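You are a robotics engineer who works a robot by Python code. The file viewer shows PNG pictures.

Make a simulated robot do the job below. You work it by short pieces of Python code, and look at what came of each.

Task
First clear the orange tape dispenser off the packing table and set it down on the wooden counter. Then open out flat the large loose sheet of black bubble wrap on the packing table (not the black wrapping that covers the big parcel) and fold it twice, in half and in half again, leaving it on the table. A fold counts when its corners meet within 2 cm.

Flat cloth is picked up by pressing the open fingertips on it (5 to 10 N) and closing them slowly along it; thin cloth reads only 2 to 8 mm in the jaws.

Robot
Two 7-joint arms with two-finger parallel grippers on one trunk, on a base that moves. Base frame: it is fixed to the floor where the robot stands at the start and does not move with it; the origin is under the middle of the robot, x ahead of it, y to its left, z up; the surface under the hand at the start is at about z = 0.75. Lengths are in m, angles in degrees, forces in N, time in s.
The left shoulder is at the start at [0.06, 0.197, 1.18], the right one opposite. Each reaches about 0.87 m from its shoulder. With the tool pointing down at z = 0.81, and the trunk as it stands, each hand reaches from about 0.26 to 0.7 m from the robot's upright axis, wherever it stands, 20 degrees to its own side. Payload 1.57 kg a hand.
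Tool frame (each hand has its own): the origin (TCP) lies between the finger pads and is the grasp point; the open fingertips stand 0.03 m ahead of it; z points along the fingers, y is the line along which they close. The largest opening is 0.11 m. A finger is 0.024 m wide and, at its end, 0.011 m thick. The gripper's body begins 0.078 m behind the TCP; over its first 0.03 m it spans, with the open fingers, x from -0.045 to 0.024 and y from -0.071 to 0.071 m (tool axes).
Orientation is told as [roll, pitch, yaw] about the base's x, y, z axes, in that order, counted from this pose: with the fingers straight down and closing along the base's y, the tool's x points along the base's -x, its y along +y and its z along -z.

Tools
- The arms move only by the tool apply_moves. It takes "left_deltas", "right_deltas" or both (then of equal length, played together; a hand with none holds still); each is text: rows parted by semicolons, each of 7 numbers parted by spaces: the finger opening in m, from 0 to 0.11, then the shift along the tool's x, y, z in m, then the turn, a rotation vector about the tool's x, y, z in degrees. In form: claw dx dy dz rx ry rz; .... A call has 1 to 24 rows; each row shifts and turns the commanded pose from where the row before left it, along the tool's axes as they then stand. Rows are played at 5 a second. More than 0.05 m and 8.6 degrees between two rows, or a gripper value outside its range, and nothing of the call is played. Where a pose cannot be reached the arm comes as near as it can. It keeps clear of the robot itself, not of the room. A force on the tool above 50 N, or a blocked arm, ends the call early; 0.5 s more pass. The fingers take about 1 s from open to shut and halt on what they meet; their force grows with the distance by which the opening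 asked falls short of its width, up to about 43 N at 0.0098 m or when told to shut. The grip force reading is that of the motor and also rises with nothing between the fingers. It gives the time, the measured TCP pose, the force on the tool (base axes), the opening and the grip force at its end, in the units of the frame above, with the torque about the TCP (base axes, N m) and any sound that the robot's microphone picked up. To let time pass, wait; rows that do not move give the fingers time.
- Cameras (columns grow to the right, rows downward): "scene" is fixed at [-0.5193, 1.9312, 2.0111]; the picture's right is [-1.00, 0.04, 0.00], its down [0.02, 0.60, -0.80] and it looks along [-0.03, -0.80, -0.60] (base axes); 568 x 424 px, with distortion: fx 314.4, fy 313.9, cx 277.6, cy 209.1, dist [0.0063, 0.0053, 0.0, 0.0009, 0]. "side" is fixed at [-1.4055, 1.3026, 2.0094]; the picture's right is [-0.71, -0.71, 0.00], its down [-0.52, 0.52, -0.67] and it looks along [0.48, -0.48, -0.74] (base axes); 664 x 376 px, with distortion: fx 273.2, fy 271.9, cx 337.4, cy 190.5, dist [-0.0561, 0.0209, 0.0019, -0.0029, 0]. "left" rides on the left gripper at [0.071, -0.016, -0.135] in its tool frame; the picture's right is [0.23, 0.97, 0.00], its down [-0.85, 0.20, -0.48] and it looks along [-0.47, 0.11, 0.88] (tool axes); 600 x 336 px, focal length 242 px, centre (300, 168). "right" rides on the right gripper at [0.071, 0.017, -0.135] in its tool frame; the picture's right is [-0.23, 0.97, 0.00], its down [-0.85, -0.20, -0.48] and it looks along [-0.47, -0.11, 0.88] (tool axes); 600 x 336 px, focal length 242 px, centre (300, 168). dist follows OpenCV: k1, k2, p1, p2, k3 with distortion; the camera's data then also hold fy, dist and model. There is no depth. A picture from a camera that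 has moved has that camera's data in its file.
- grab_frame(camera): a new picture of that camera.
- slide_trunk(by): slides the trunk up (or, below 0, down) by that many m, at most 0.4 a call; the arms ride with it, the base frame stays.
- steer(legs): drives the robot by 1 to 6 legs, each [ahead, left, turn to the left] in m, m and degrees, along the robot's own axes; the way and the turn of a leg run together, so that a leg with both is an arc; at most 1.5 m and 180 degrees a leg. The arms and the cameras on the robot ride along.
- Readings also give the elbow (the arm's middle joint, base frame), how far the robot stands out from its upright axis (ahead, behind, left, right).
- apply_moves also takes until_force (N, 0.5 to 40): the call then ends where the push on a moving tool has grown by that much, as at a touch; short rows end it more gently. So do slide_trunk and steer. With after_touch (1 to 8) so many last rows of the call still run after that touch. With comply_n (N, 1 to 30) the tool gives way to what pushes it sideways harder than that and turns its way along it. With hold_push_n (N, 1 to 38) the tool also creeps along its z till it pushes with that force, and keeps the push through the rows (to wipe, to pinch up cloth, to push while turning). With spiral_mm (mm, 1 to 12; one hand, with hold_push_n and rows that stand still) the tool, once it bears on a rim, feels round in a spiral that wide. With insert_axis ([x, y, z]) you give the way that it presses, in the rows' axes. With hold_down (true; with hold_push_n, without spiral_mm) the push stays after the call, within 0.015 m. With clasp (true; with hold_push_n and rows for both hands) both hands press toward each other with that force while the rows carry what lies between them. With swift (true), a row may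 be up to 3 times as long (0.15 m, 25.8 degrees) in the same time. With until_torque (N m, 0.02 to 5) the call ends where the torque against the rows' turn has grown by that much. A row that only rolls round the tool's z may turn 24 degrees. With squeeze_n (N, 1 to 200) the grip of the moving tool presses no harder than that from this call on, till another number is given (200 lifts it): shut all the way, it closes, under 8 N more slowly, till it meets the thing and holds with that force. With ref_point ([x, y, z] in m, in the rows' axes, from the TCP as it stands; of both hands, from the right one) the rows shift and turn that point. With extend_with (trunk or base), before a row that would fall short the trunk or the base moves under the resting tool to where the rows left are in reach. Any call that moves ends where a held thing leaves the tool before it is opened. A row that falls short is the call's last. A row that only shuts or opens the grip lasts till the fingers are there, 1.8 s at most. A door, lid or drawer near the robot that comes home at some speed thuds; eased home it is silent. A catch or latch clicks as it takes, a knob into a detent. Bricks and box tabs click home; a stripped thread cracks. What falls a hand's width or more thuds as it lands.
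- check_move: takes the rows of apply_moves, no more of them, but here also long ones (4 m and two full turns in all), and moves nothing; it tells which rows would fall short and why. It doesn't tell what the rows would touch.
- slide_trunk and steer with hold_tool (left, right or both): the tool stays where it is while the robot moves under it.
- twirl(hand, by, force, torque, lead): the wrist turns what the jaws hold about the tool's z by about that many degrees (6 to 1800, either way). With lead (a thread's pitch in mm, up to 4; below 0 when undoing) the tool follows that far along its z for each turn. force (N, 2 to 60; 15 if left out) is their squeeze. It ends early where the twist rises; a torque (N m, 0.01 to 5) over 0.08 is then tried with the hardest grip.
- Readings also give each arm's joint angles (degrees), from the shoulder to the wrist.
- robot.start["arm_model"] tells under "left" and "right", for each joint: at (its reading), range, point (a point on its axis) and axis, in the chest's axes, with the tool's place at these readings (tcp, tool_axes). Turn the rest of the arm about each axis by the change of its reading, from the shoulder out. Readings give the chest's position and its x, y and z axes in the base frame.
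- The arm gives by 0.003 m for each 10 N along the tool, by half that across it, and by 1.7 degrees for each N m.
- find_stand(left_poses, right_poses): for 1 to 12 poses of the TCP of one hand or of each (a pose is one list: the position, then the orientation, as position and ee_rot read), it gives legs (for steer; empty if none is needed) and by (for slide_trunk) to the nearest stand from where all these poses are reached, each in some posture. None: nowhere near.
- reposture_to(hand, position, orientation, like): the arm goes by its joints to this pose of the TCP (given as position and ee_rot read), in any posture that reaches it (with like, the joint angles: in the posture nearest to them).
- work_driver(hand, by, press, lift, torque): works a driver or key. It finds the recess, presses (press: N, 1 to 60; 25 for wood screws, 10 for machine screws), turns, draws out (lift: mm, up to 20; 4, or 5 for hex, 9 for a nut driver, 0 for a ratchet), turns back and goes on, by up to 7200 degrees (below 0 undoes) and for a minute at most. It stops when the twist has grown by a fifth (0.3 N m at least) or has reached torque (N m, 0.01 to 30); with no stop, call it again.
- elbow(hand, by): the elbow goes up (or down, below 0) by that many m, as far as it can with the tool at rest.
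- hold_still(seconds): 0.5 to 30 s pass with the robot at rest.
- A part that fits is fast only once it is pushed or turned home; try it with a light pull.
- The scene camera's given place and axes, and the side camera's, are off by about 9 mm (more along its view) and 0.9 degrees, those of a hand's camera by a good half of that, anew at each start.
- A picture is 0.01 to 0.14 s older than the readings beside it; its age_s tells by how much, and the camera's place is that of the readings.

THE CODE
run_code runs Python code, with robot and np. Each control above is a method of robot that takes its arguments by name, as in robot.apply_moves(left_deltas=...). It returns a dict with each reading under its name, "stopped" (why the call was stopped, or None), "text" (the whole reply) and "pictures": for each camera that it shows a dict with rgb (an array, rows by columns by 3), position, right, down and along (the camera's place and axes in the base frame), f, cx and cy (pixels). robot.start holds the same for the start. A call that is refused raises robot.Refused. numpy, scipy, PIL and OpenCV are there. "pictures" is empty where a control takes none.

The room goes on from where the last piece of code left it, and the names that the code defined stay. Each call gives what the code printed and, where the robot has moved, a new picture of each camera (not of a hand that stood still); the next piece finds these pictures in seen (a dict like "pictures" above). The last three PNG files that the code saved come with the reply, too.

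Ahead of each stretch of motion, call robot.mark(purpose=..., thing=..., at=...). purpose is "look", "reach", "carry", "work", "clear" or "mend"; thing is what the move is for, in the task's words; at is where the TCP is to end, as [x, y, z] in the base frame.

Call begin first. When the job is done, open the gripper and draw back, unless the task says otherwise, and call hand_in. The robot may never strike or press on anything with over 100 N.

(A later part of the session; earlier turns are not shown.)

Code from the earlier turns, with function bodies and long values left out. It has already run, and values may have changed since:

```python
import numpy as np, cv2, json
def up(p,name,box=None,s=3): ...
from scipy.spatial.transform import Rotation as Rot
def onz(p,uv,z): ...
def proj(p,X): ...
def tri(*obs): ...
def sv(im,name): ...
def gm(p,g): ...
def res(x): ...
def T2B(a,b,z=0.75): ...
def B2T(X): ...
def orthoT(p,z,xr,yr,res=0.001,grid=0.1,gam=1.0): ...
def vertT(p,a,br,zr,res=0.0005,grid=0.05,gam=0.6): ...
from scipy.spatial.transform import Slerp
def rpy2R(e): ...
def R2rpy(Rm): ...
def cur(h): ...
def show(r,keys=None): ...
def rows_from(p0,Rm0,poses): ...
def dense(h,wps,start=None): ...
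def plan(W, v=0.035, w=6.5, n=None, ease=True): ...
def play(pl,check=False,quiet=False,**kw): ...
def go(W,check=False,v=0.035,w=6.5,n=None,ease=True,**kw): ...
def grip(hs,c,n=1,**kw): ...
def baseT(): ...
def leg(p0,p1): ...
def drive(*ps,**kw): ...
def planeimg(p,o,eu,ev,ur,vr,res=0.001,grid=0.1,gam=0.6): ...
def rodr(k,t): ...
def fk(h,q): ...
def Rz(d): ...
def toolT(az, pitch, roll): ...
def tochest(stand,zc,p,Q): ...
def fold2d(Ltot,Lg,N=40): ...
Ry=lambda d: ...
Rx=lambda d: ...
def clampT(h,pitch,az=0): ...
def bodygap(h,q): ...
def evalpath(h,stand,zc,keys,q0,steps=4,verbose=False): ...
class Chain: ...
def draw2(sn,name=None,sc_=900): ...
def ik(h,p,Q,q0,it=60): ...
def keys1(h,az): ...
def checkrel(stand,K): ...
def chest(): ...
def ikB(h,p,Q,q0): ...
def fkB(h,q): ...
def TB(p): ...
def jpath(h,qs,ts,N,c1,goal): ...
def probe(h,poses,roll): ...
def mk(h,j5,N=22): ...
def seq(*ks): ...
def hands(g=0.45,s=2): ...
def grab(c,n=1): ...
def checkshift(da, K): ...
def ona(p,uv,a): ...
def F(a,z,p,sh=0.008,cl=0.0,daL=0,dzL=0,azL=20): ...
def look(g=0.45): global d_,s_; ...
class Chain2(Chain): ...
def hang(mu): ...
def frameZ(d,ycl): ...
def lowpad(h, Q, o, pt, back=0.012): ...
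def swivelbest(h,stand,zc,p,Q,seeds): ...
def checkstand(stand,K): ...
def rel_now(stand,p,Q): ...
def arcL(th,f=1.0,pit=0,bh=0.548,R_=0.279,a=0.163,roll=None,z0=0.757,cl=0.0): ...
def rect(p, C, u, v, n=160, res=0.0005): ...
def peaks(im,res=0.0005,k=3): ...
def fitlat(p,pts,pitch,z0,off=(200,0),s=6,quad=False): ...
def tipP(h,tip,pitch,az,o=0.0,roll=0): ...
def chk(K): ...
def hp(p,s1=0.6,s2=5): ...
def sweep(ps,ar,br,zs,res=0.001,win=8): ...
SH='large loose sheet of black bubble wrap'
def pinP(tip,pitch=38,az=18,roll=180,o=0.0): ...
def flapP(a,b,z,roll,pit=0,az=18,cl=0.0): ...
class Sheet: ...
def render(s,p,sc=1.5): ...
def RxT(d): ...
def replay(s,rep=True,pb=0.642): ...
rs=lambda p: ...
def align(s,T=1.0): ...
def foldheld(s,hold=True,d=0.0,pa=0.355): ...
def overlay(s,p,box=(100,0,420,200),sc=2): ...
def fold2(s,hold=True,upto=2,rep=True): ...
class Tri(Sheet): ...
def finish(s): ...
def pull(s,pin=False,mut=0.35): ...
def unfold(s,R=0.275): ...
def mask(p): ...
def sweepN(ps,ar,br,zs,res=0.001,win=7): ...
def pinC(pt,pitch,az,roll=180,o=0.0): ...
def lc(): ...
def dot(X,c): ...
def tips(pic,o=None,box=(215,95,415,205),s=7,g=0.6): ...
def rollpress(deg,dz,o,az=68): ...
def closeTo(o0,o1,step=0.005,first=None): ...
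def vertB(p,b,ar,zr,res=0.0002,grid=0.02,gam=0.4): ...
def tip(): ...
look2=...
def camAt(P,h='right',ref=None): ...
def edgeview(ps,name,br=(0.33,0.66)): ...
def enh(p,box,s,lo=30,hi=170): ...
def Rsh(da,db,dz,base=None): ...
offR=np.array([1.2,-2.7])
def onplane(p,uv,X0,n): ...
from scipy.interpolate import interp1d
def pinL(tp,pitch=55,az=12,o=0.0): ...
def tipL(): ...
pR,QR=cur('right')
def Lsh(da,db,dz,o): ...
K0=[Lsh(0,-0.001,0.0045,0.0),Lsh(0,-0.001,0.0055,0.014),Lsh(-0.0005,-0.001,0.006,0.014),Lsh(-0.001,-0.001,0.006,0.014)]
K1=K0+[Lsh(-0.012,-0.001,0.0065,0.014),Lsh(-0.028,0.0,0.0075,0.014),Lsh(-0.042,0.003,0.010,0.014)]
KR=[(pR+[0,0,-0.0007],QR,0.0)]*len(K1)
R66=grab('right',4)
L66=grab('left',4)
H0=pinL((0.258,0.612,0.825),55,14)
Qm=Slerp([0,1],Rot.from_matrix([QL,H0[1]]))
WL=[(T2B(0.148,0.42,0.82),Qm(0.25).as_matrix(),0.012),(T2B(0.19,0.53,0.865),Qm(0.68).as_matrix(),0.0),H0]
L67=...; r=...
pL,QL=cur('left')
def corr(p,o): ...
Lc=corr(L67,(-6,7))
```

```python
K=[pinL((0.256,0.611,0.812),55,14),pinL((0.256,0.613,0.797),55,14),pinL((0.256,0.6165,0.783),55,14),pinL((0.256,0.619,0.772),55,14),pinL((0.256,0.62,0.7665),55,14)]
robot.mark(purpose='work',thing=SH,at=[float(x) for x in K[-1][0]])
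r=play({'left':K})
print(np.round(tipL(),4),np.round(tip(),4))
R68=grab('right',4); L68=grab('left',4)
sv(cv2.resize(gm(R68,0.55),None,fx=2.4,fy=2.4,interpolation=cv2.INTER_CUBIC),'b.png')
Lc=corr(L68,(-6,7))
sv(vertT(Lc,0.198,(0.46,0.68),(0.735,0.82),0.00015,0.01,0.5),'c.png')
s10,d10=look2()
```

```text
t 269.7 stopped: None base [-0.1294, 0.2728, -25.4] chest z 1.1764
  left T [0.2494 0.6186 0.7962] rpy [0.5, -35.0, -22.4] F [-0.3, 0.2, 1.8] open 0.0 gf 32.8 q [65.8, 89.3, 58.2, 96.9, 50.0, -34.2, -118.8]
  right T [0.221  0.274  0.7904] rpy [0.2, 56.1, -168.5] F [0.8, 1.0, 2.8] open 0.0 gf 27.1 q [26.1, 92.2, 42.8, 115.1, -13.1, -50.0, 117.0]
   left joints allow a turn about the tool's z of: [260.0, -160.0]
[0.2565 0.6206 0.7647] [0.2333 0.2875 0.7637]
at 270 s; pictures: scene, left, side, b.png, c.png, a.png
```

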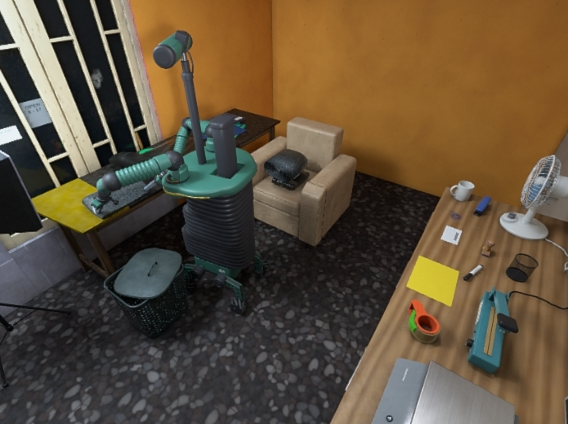

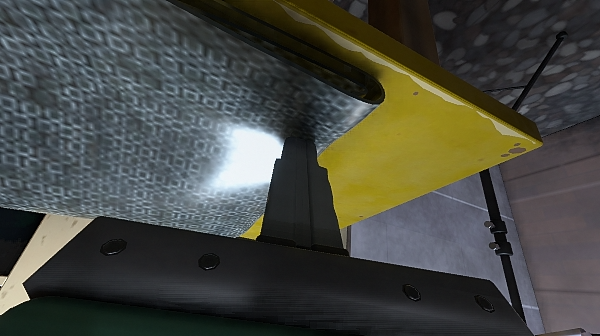

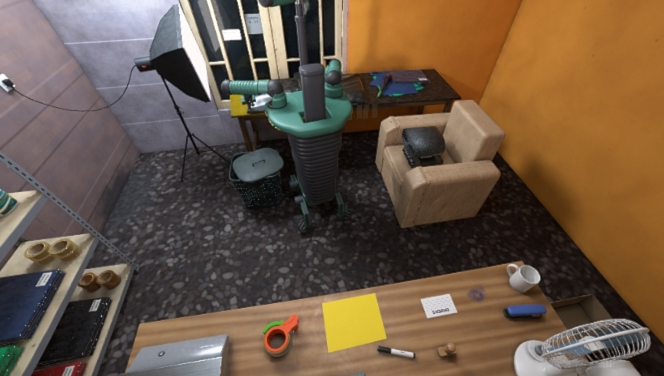

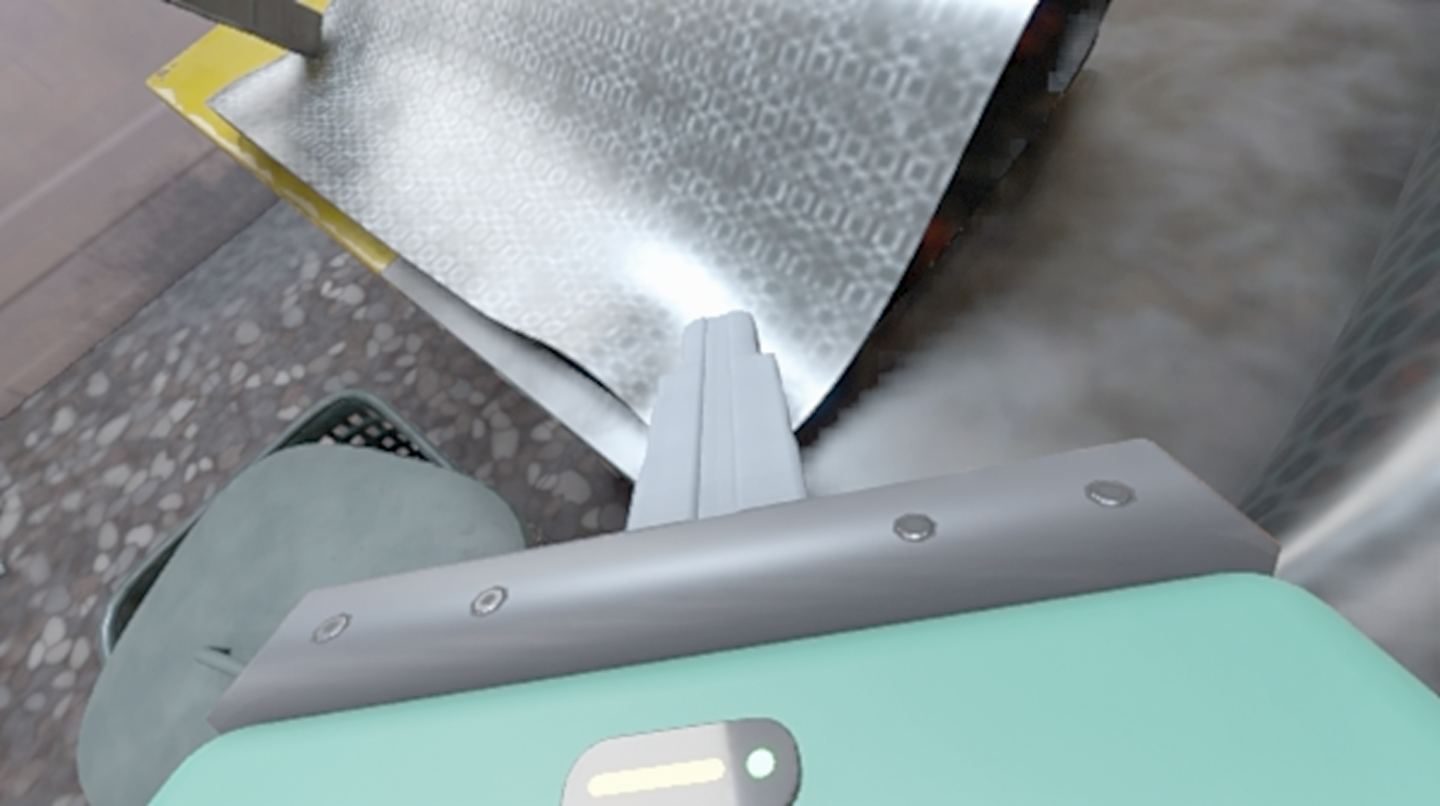

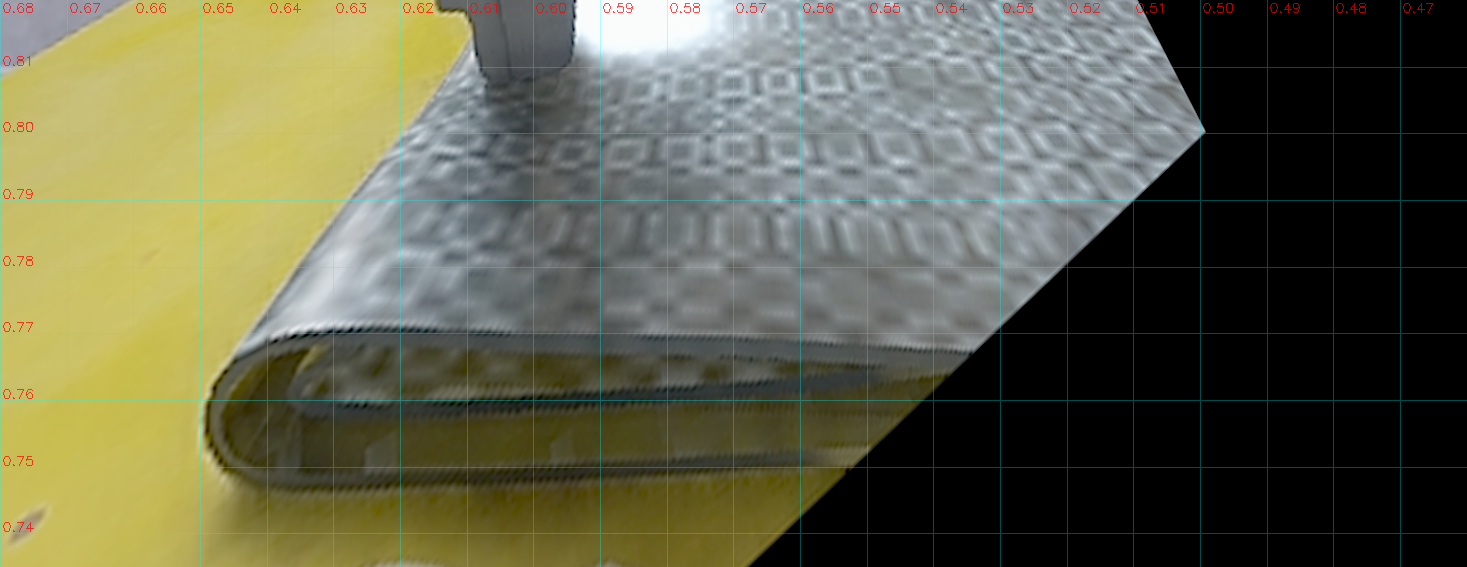

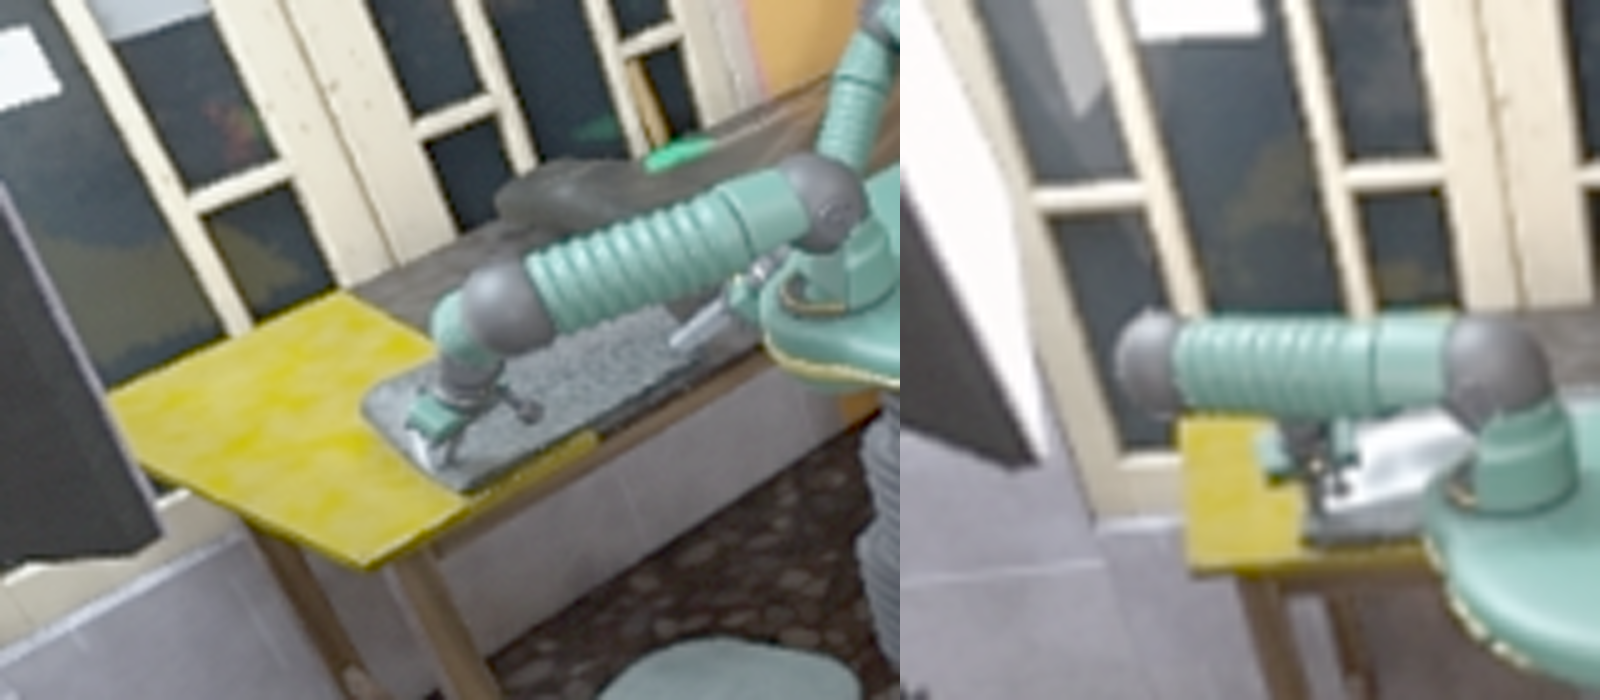

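```python
K=[pinL((0.257,0.619,0.780),55,14),pinL((0.268,0.616,0.806),54,15),pinL((0.30,0.612,0.828),53,17),pinL((0.342,0.609,0.838),51,19),pinL((0.380,0.608,0.838),49,21),pinL((0.397,0.608,0.826),48,22),pinL((0.399,0.611,0.808),48,22),pinL((0.401,0.615,0.791),48,22),pinL((0.4025,0.618,0.778),48,22)]
K2=[pinL((0.403,0.619,z),48,22) for z in (0.772,0.767,0.763)]
robot.mark(purpose='work',thing=SH,at=[float(x) for x in K2[1][0]])
r=play({'left':K})
r=play({'left':K2},until_force=5)
print(np.round(tipL(),4),np.round(tip(),4))
R69=grab('right',4); L69=grab('left',4)
sv(cv2.resize(gm(R69,0.55),None,fx=2.4,fy=2.4,interpolation=cv2.INTER_CUBIC),'b.png')
sv(cv2.resize(gm(L69,0.5),None,fx=2.4,fy=2.4,interpolation=cv2.INTER_CUBIC),'c.png')
s10,d10=look2()
```

```text
t 272.0 stopped: None base [-0.1294, 0.2728, -25.4] chest z 1.176
  left T [0.3925 0.6129 0.8089] rpy [-0.3, -42.1, -14.4] F [0.4, 0.3, -0.3] open 0.0 gf 33.0 q [42.9, 95.3, 62.3, 66.5, 53.4, -33.2, -115.3]
  right T [0.2224 0.2734 0.7899] rpy [0.2, 56.1, -168.5] F [-0.3, -0.7, 3.6] open 0.0 gf 27.3 q [26.1, 92.1, 42.8, 115.3, -13.0, -50.1, 116.9]
   left joints allow a turn about the tool's z of: [300.0, -170.0]
t 273.0 stopped: None base [-0.1294, 0.2728, -25.4] chest z 1.176
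  left T [0.3933 0.6151 0.7947] rpy [0.0, -42.0, -14.3] F [-0.9, -0.9, 2.0] open 0.0 gf 33.3 q [41.6, 96.9, 61.4, 63.8, 52.7, -32.0, -114.9]
  right T [0.2224 0.2732 0.79  ] rpy [0.2, 56.1, -168.5] F [-0.5, 1.4, 3.7] open 0.0 gf 26.7 q [26.1, 92.1, 42.8, 115.3, -13.0, -50.1, 116.9]
   left joints allow a turn about the tool's z of: [300.0, -160.0]
[0.4037 0.6193 0.7644] [0.2347 0.2866 0.7633]
at 273 s; pictures: scene, left, side, b.png, c.png, a.png
```

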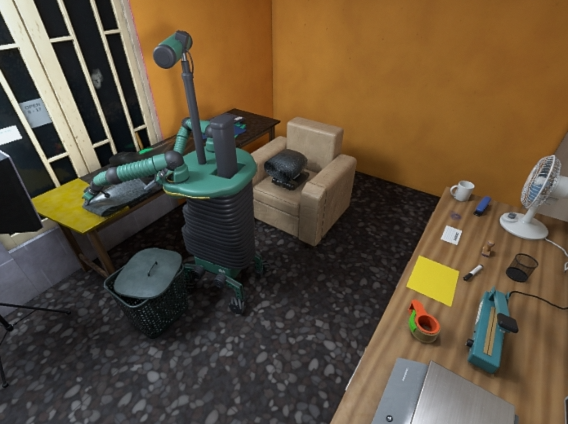

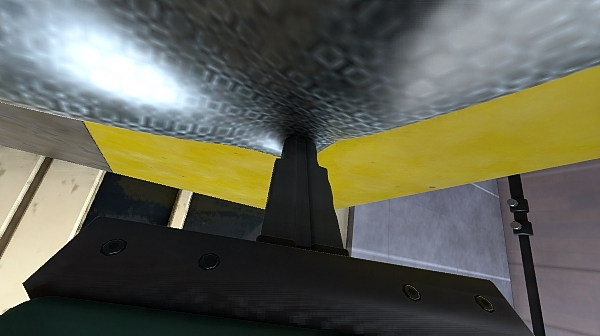

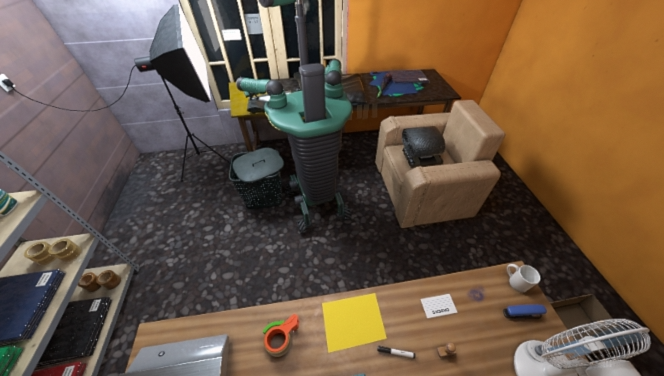

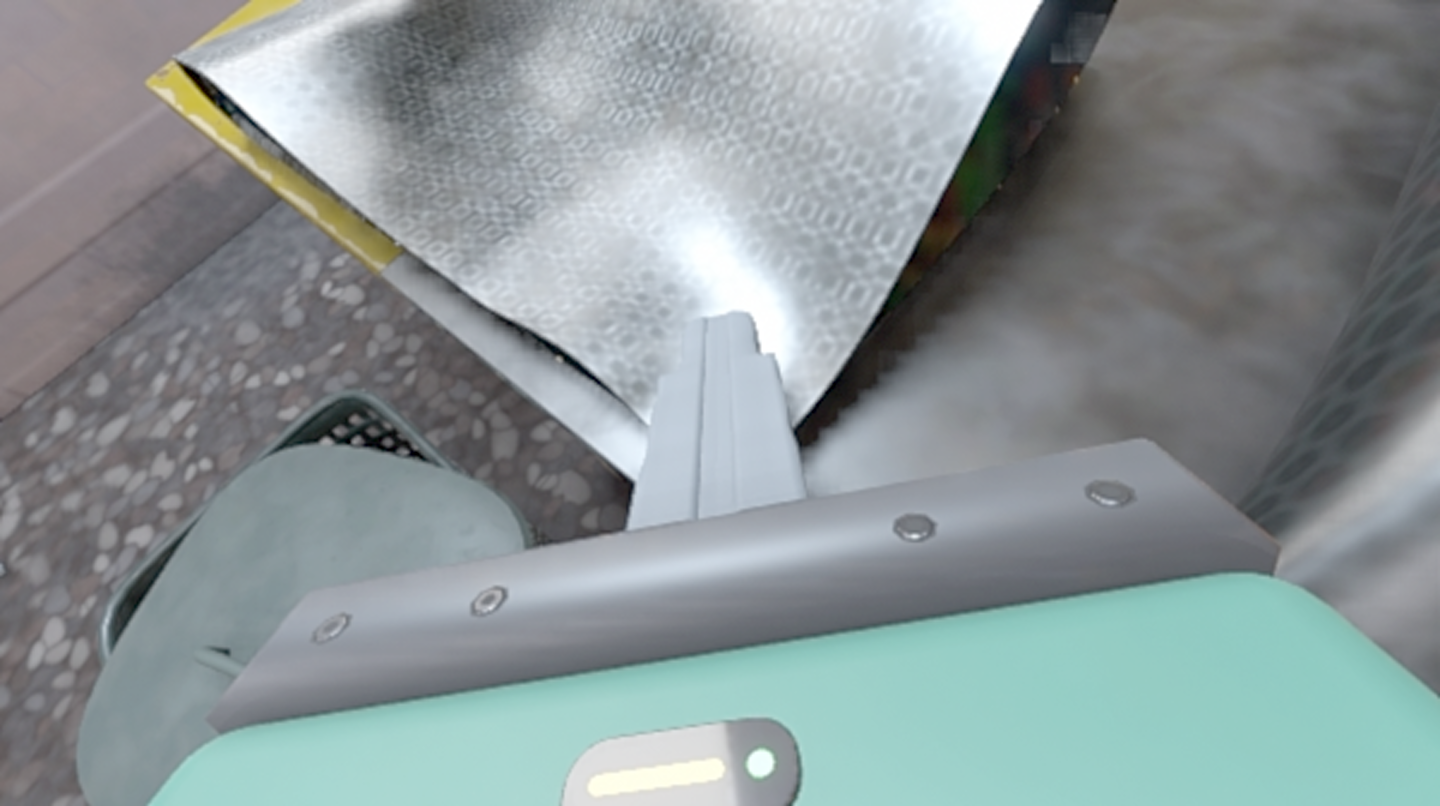

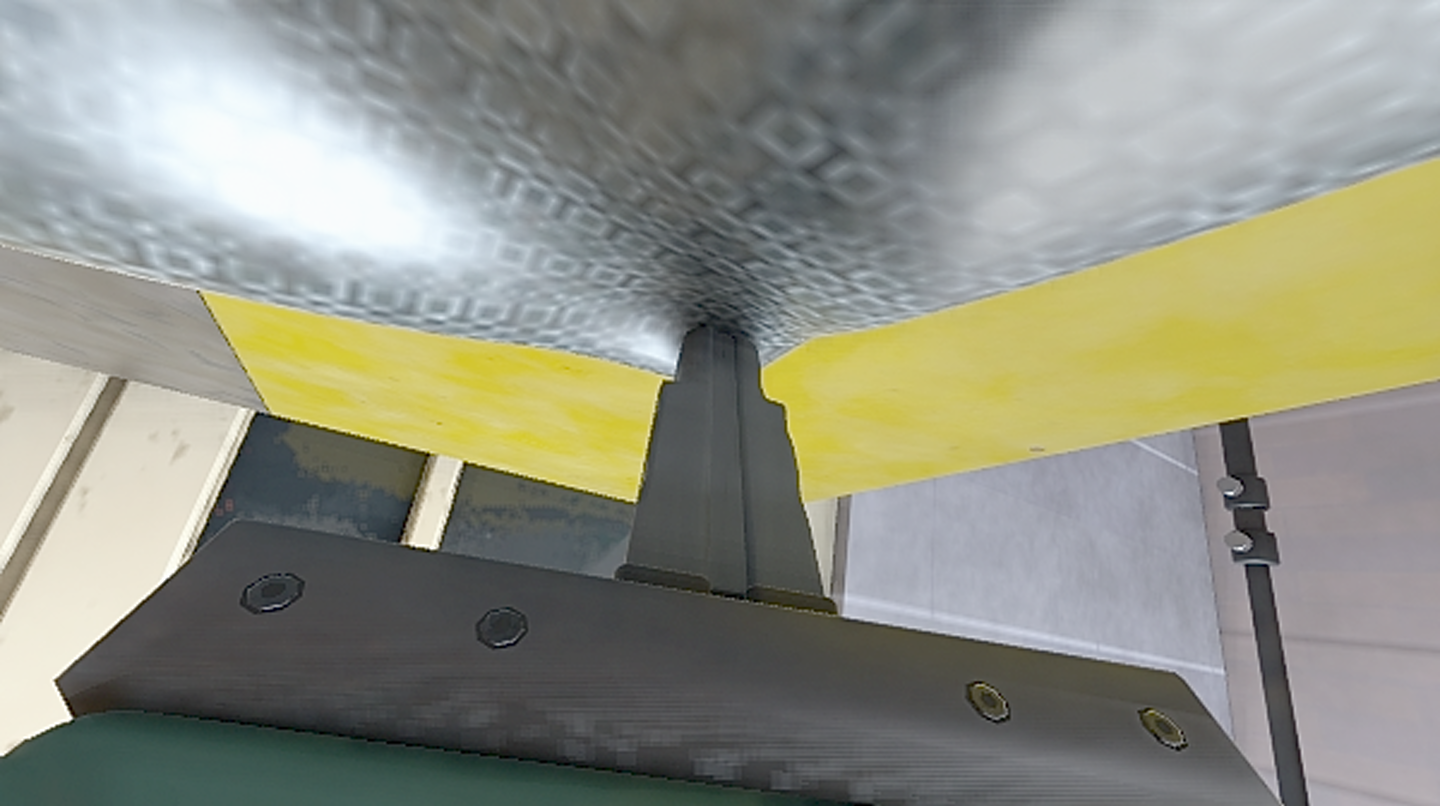

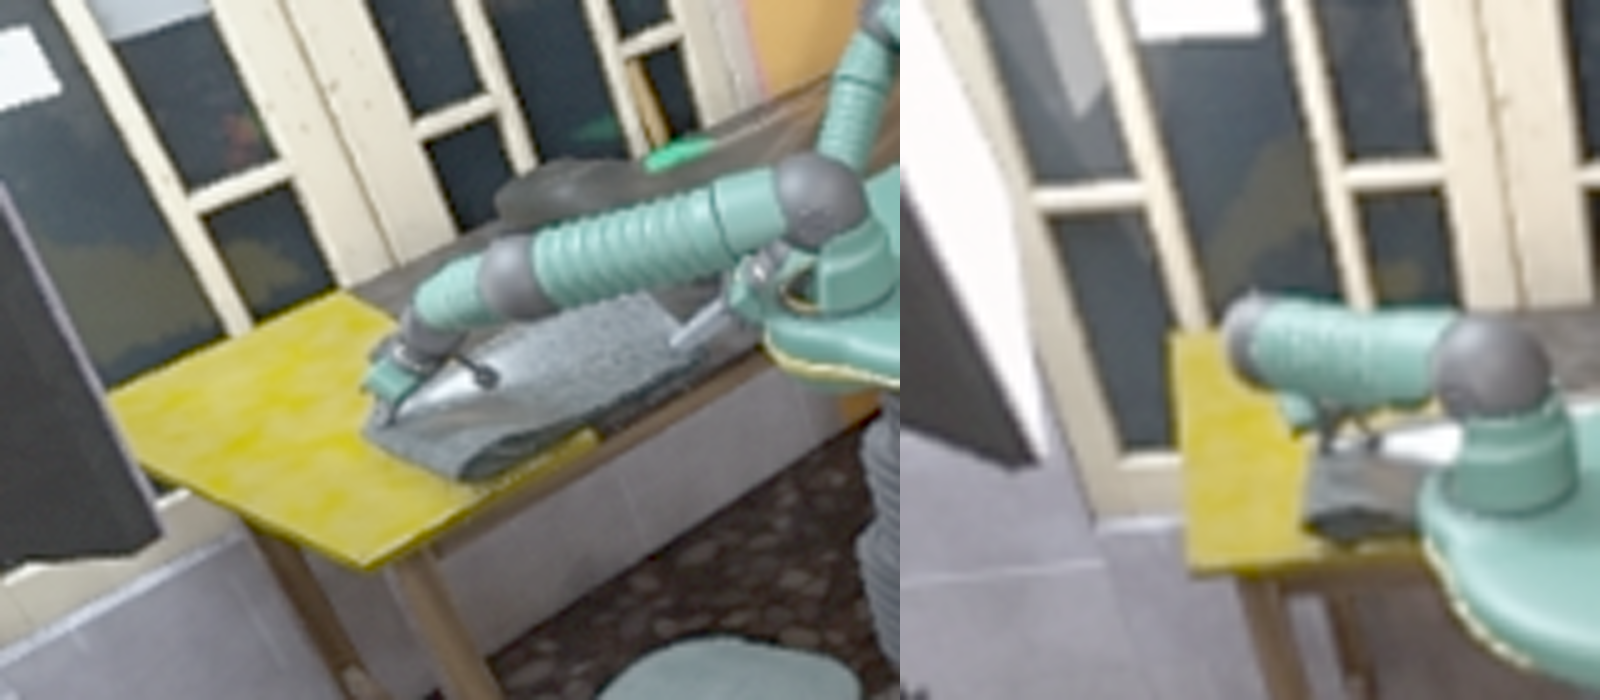

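```python
def dabrows(b,pit,az,a0=0.403,a1=0.416,ztop=0.826,zb=0.766):
    zs=[ztop,0.809,0.792,0.777,0.769,zb]; fr=[0,0.3,0.68,0.92,1,1]
    return [pinL((a0+(a1-a0)*f,b,z),pit,az) for z,f in zip(zs,fr)]
K=[pinL((0.403,0.618,0.778),48,22),pinL((0.402,0.610,0.803),48,21),pinL((0.401,0.582,0.828),49,19),pinL((0.402,0.545,0.838),51,16),pinL((0.403,0.512,0.837),52,13)]+dabrows(0.50,52,12)
robot.mark(purpose='work',thing=SH,at=[float(x) for x in K[-1][0]])
r=play({'left':K})
print(np.round(tipL(),4),np.round(tip(),4))
R70=grab('right',4); L70=grab('left',4)
sv(cv2.resize(gm(R70,0.55),None,fx=2.4,fy=2.4,interpolation=cv2.INTER_CUBIC),'b.png')
sv(orthoT(corr(L70,(-6,7)),0.763,(0.28,0.52),(0.3,0.72),0.0004,0.02,0.5),'c.png')
s10,d10=look2()
```

```text
t 275.5 stopped: None base [-0.1294, 0.2728, -25.4] chest z 1.1771
  left T [0.4052 0.4989 0.7959] rpy [0.1, -37.9, -24.4] F [0.4, -0.2, 0.9] open 0.0 gf 33.2 q [34.8, 95.5, 62.3, 69.5, 56.7, -36.0, -118.3]
  right T [0.2225 0.2731 0.7899] rpy [0.2, 56.1, -168.6] F [-0.9, -0.2, 3.8] open 0.0 gf 26.6 q [26.0, 92.2, 42.7, 115.1, -13.2, -50.1, 117.1]
   left joints allow a turn about the tool's z of: [280.0, -140.0]
[0.414  0.5008 0.7649] [0.2348 0.2866 0.7632]
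at 276 s; pictures: scene, left, side, b.png, c.png, a.png
```

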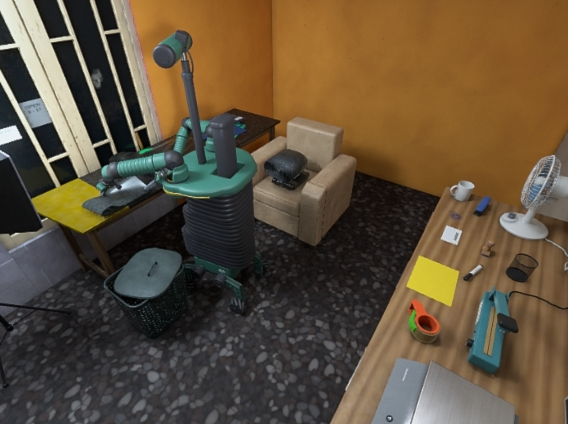

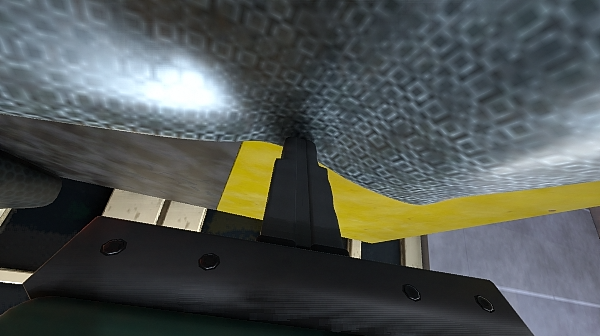

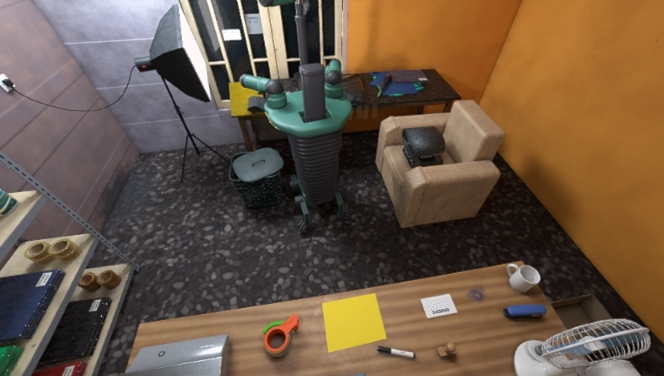

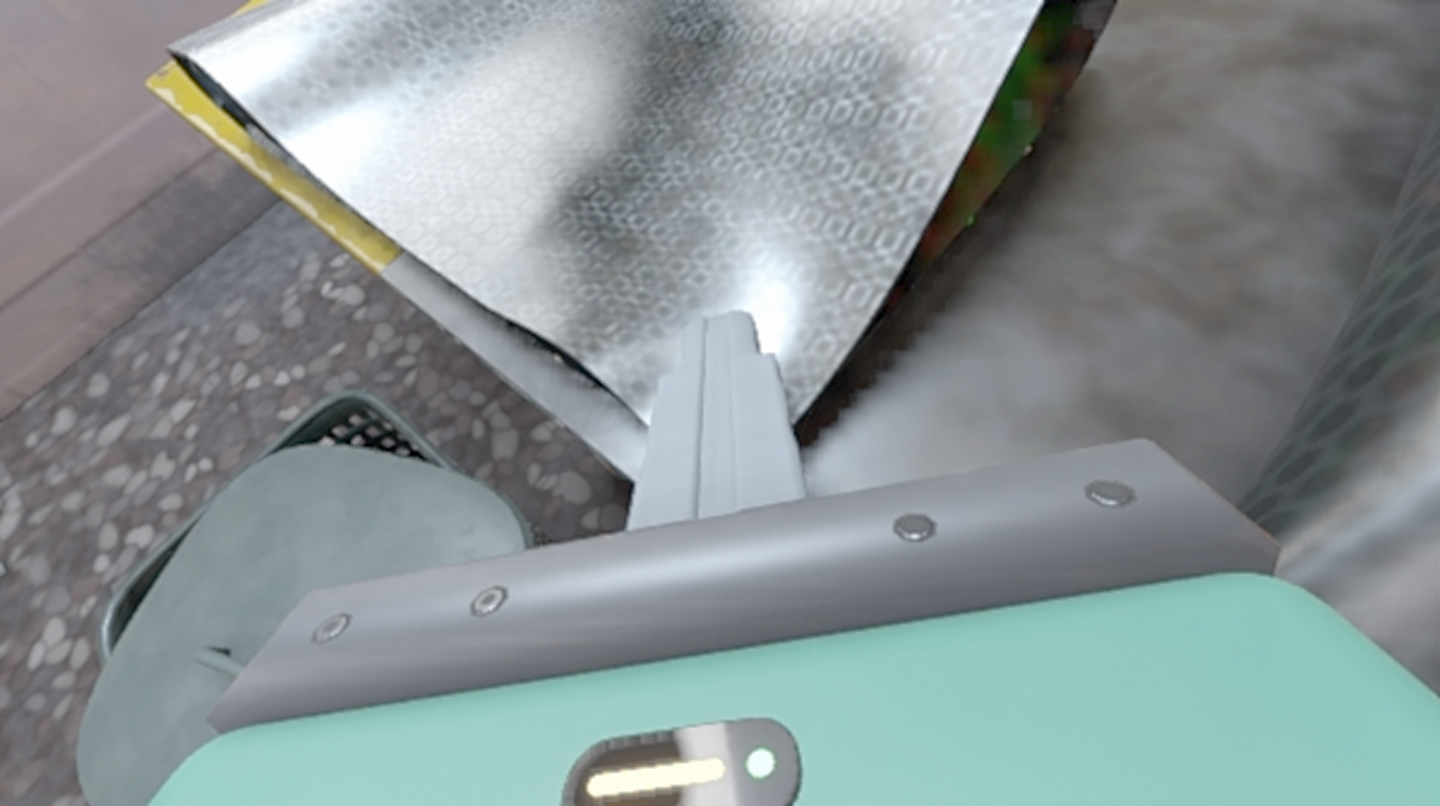

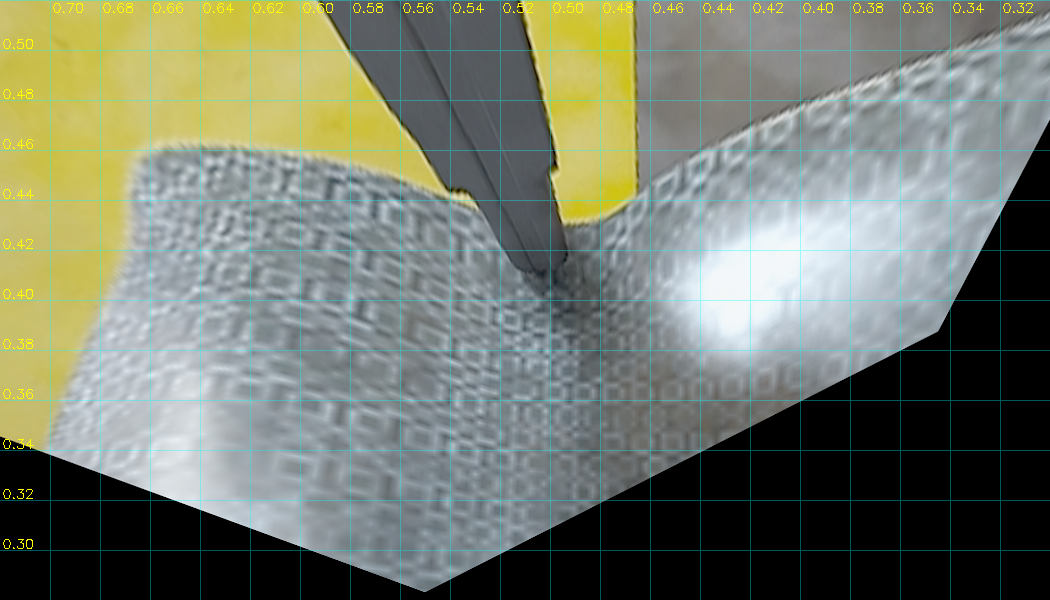

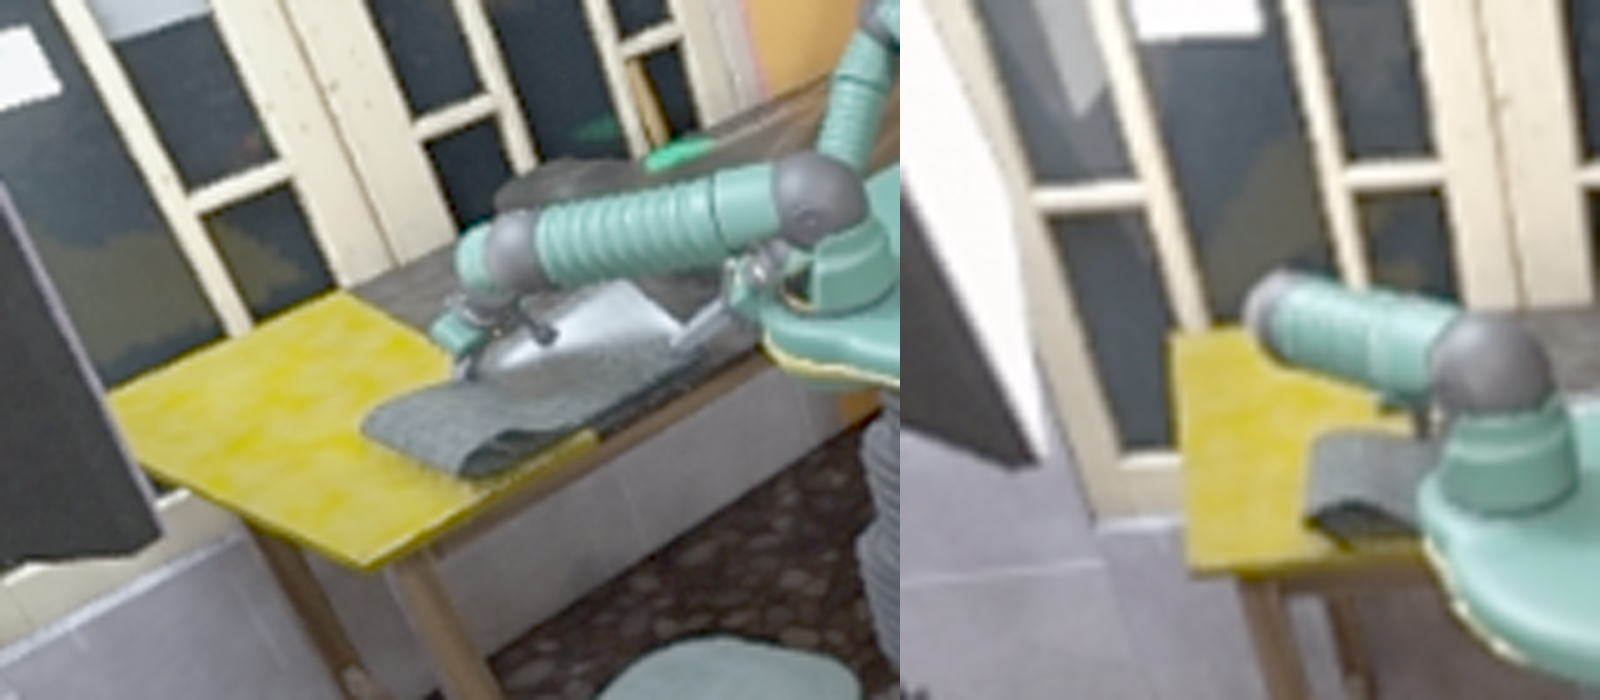

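```python
K=[pinL((0.413,0.50,0.778),52,12),pinL((0.409,0.494,0.803),52,11),pinL((0.404,0.472,0.828),53,9),pinL((0.401,0.438,0.840),54,6),pinL((0.400,0.408,0.838),55,4)]+dabrows(0.398,55,3,0.400,0.413,0.825,0.7665)
K+=[pinL((0.412,0.398,0.778),55,3),pinL((0.408,0.392,0.803),55,2),pinL((0.403,0.37,0.826),55,-1),pinL((0.401,0.335,0.838),55,-4),pinL((0.400,0.305,0.836),55,-7)]
t=chk({'left':K}); print(t)
robot.mark(purpose='work',thing=SH,at=[float(x) for x in K[10][0]])
r=play({'left':K})
print(np.round(tipL(),4),np.round(tip(),4))
R71=grab('right',4); L71=grab('left',4)
sv(cv2.resize(gm(R71,0.55),None,fx=2.4,fy=2.4,interpolation=cv2.INTER_CUBIC),'b.png')
sv(cv2.resize(gm(L71,0.5),None,fx=2.4,fy=2.4,interpolation=cv2.INTER_CUBIC),'c.png')
s10,d10=look2()
```

```text
every row is in reach
t 279.7 stopped: None base [-0.1294, 0.2728, -25.4] chest z 1.1768
  left T [0.3926 0.3066 0.8683] rpy [0.2, -35.0, -43.3] F [0.0, -0.1, -1.0] open 0.0 gf 33.6 q [25.2, 87.2, 67.8, 83.5, 64.4, -44.1, -123.3]
  right T [0.2225 0.2733 0.791 ] rpy [0.1, 56.1, -168.6] F [0.5, 0.5, 3.3] open 0.0 gf 26.8 q [26.0, 92.2, 42.7, 115.1, -13.2, -50.1, 117.1]
   left joints allow a turn about the tool's z of: [60.0, -170.0]
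[0.4    0.3058 0.8368] [0.2348 0.2867 0.7643]
at 280 s; pictures: scene, left, side, b.png, c.png, a.png
```

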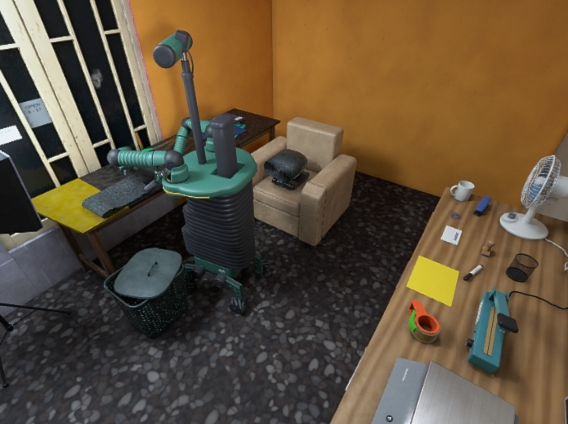

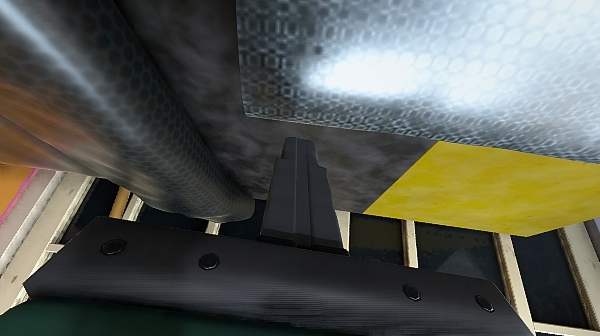

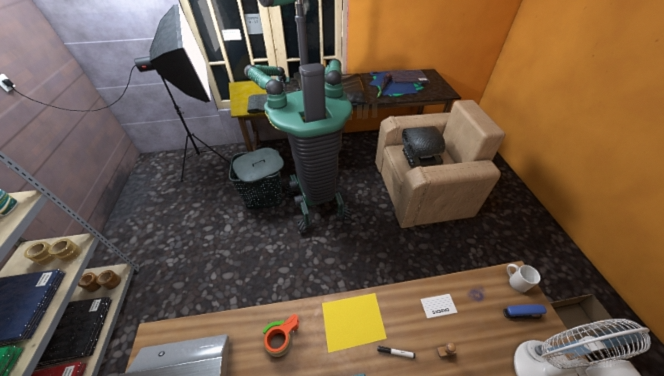

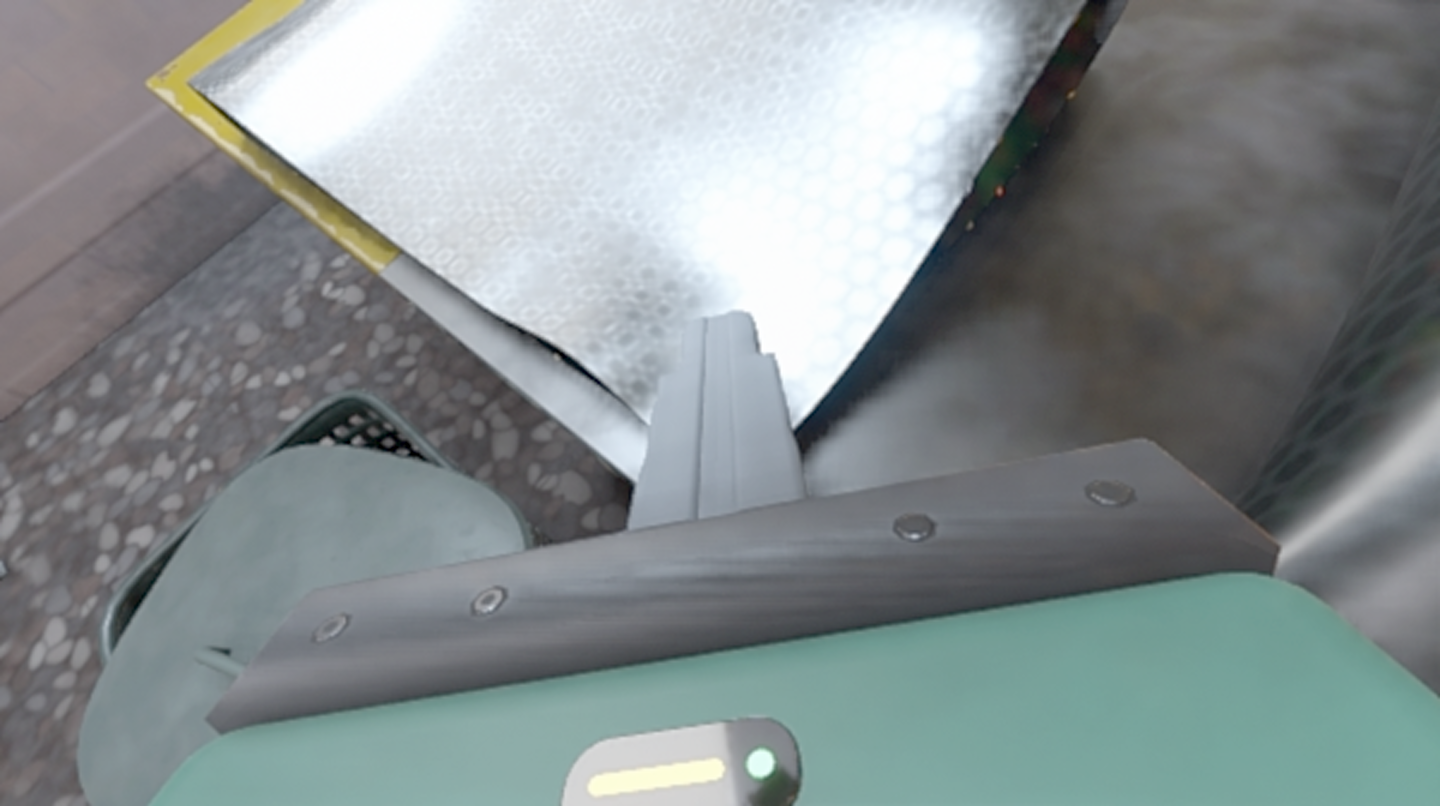

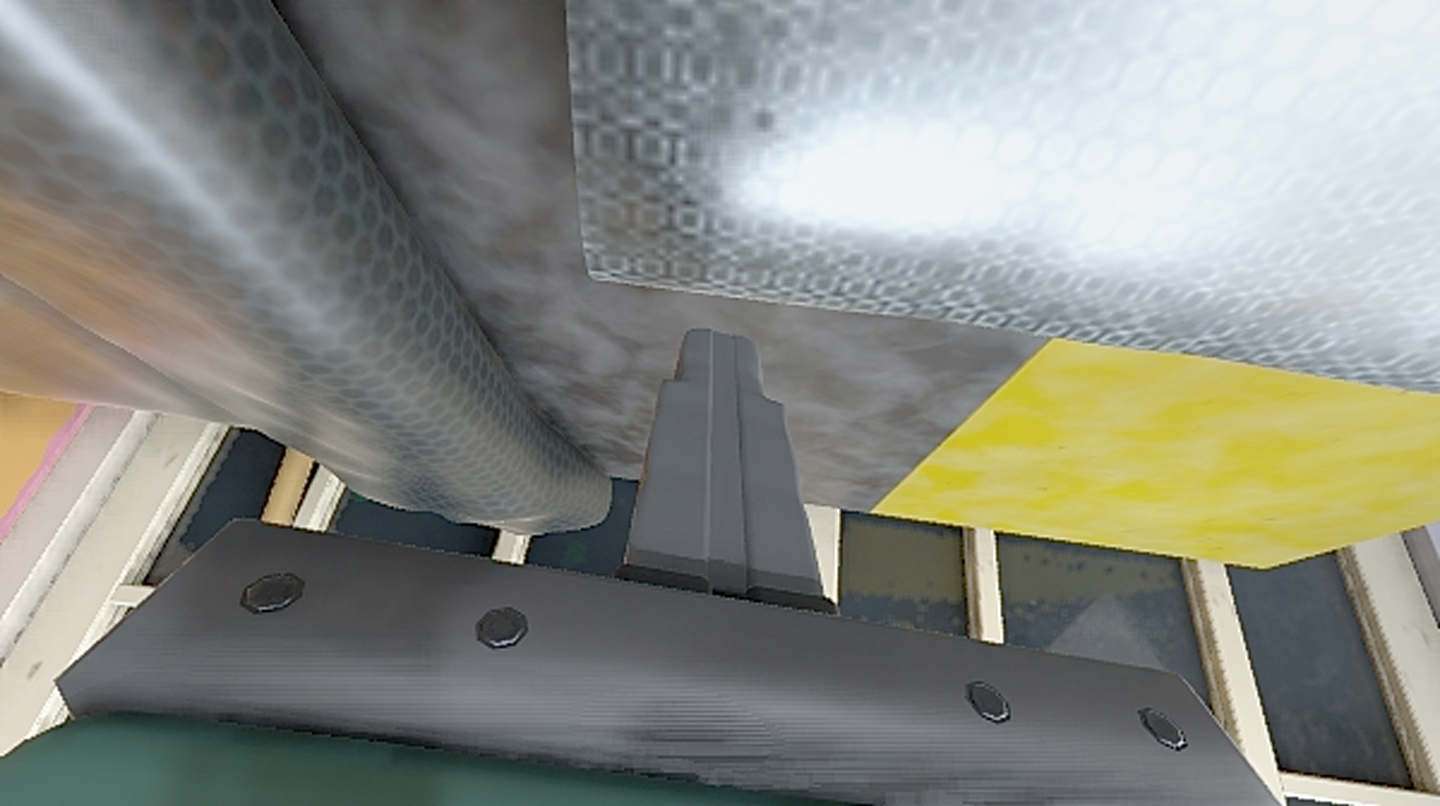

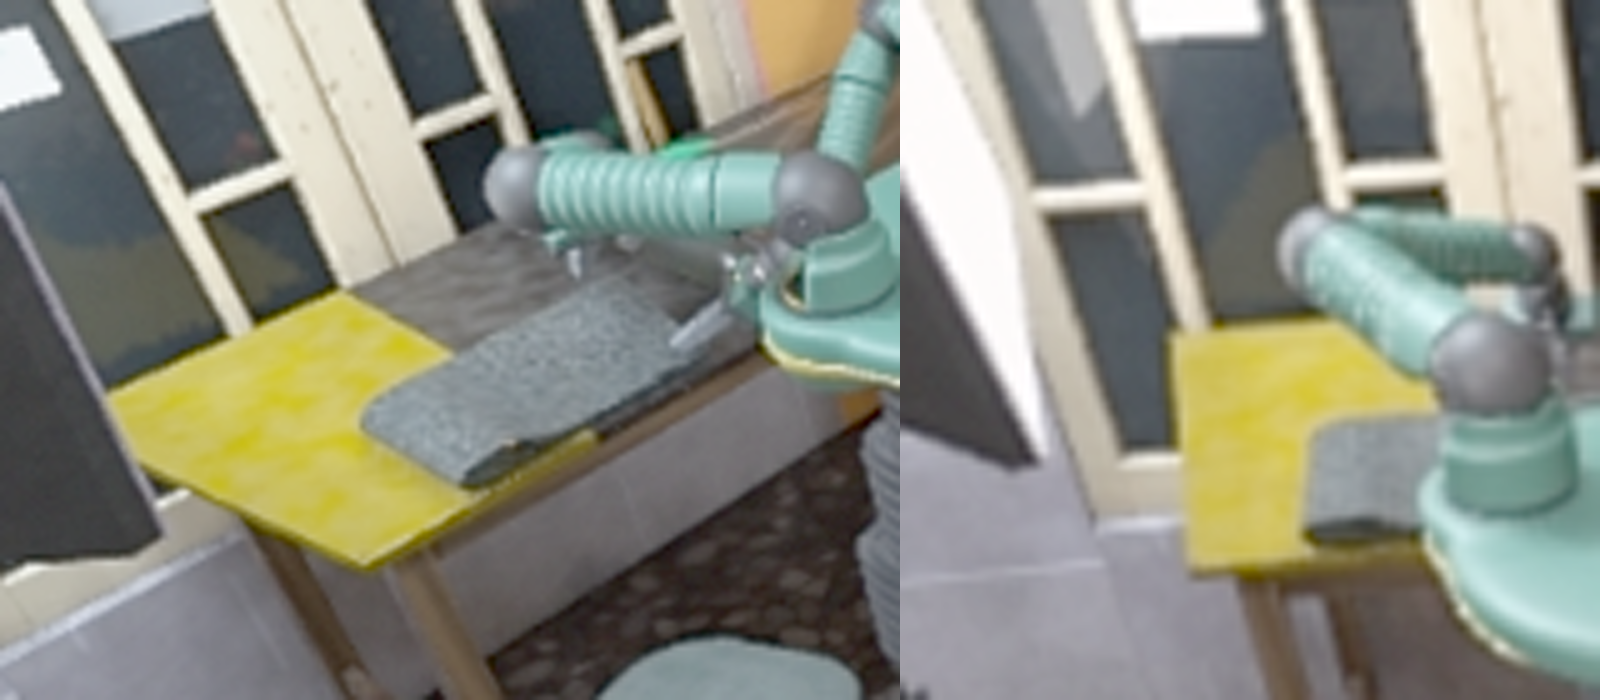

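```python
Lc=corr(L71,(-6,7))
for a in (0.40,0.41,0.42): print(np.round(ona(Lc,(246,116),a),3),np.round(ona(Lc,(400,135),a),3),np.round(ona(Lc,(560,157),a),3))
print(np.round(B2T(L71['position']),3))
eRR=np.array([(1085,0),(1040,70),(1000,135),(965,195)])/2.4
eLL=np.array([(567,0),(571,100),(578,200),(584,255),(590,277)])/2.4
fL=interp1d(np.linspace(0,1,5),eLL,axis=0)(np.linspace(0,1,200))
for uv in eRR:
    best=min(((tri((R71,uv-offR),(Lc,v))) for v in fL),key=lambda t:t[1][0]); print(np.round(B2T(best[0]),3),np.round(best[1][0],4))
sv(vertB(corr(R71,offR),0.262,(0.2,0.46),(0.74,0.83),0.0002,0.02,0.4),'a.png')
```

```text
[0.4   0.264 0.821] [0.4   0.381 0.818] [0.4   0.503 0.817]
[0.41  0.261 0.813] [0.41  0.386 0.81 ] [0.41  0.517 0.808]
[0.42  0.258 0.805] [0.42  0.391 0.801] [0.42  0.531 0.8  ]
[0.256 0.305 0.938]
[0.378 0.26  0.809] 0.0
[0.356 0.259 0.801] 0.0
[0.337 0.259 0.793] 0.0
[0.336 0.259 0.777] 0.0081
at 280 s; pictures: a.png
```

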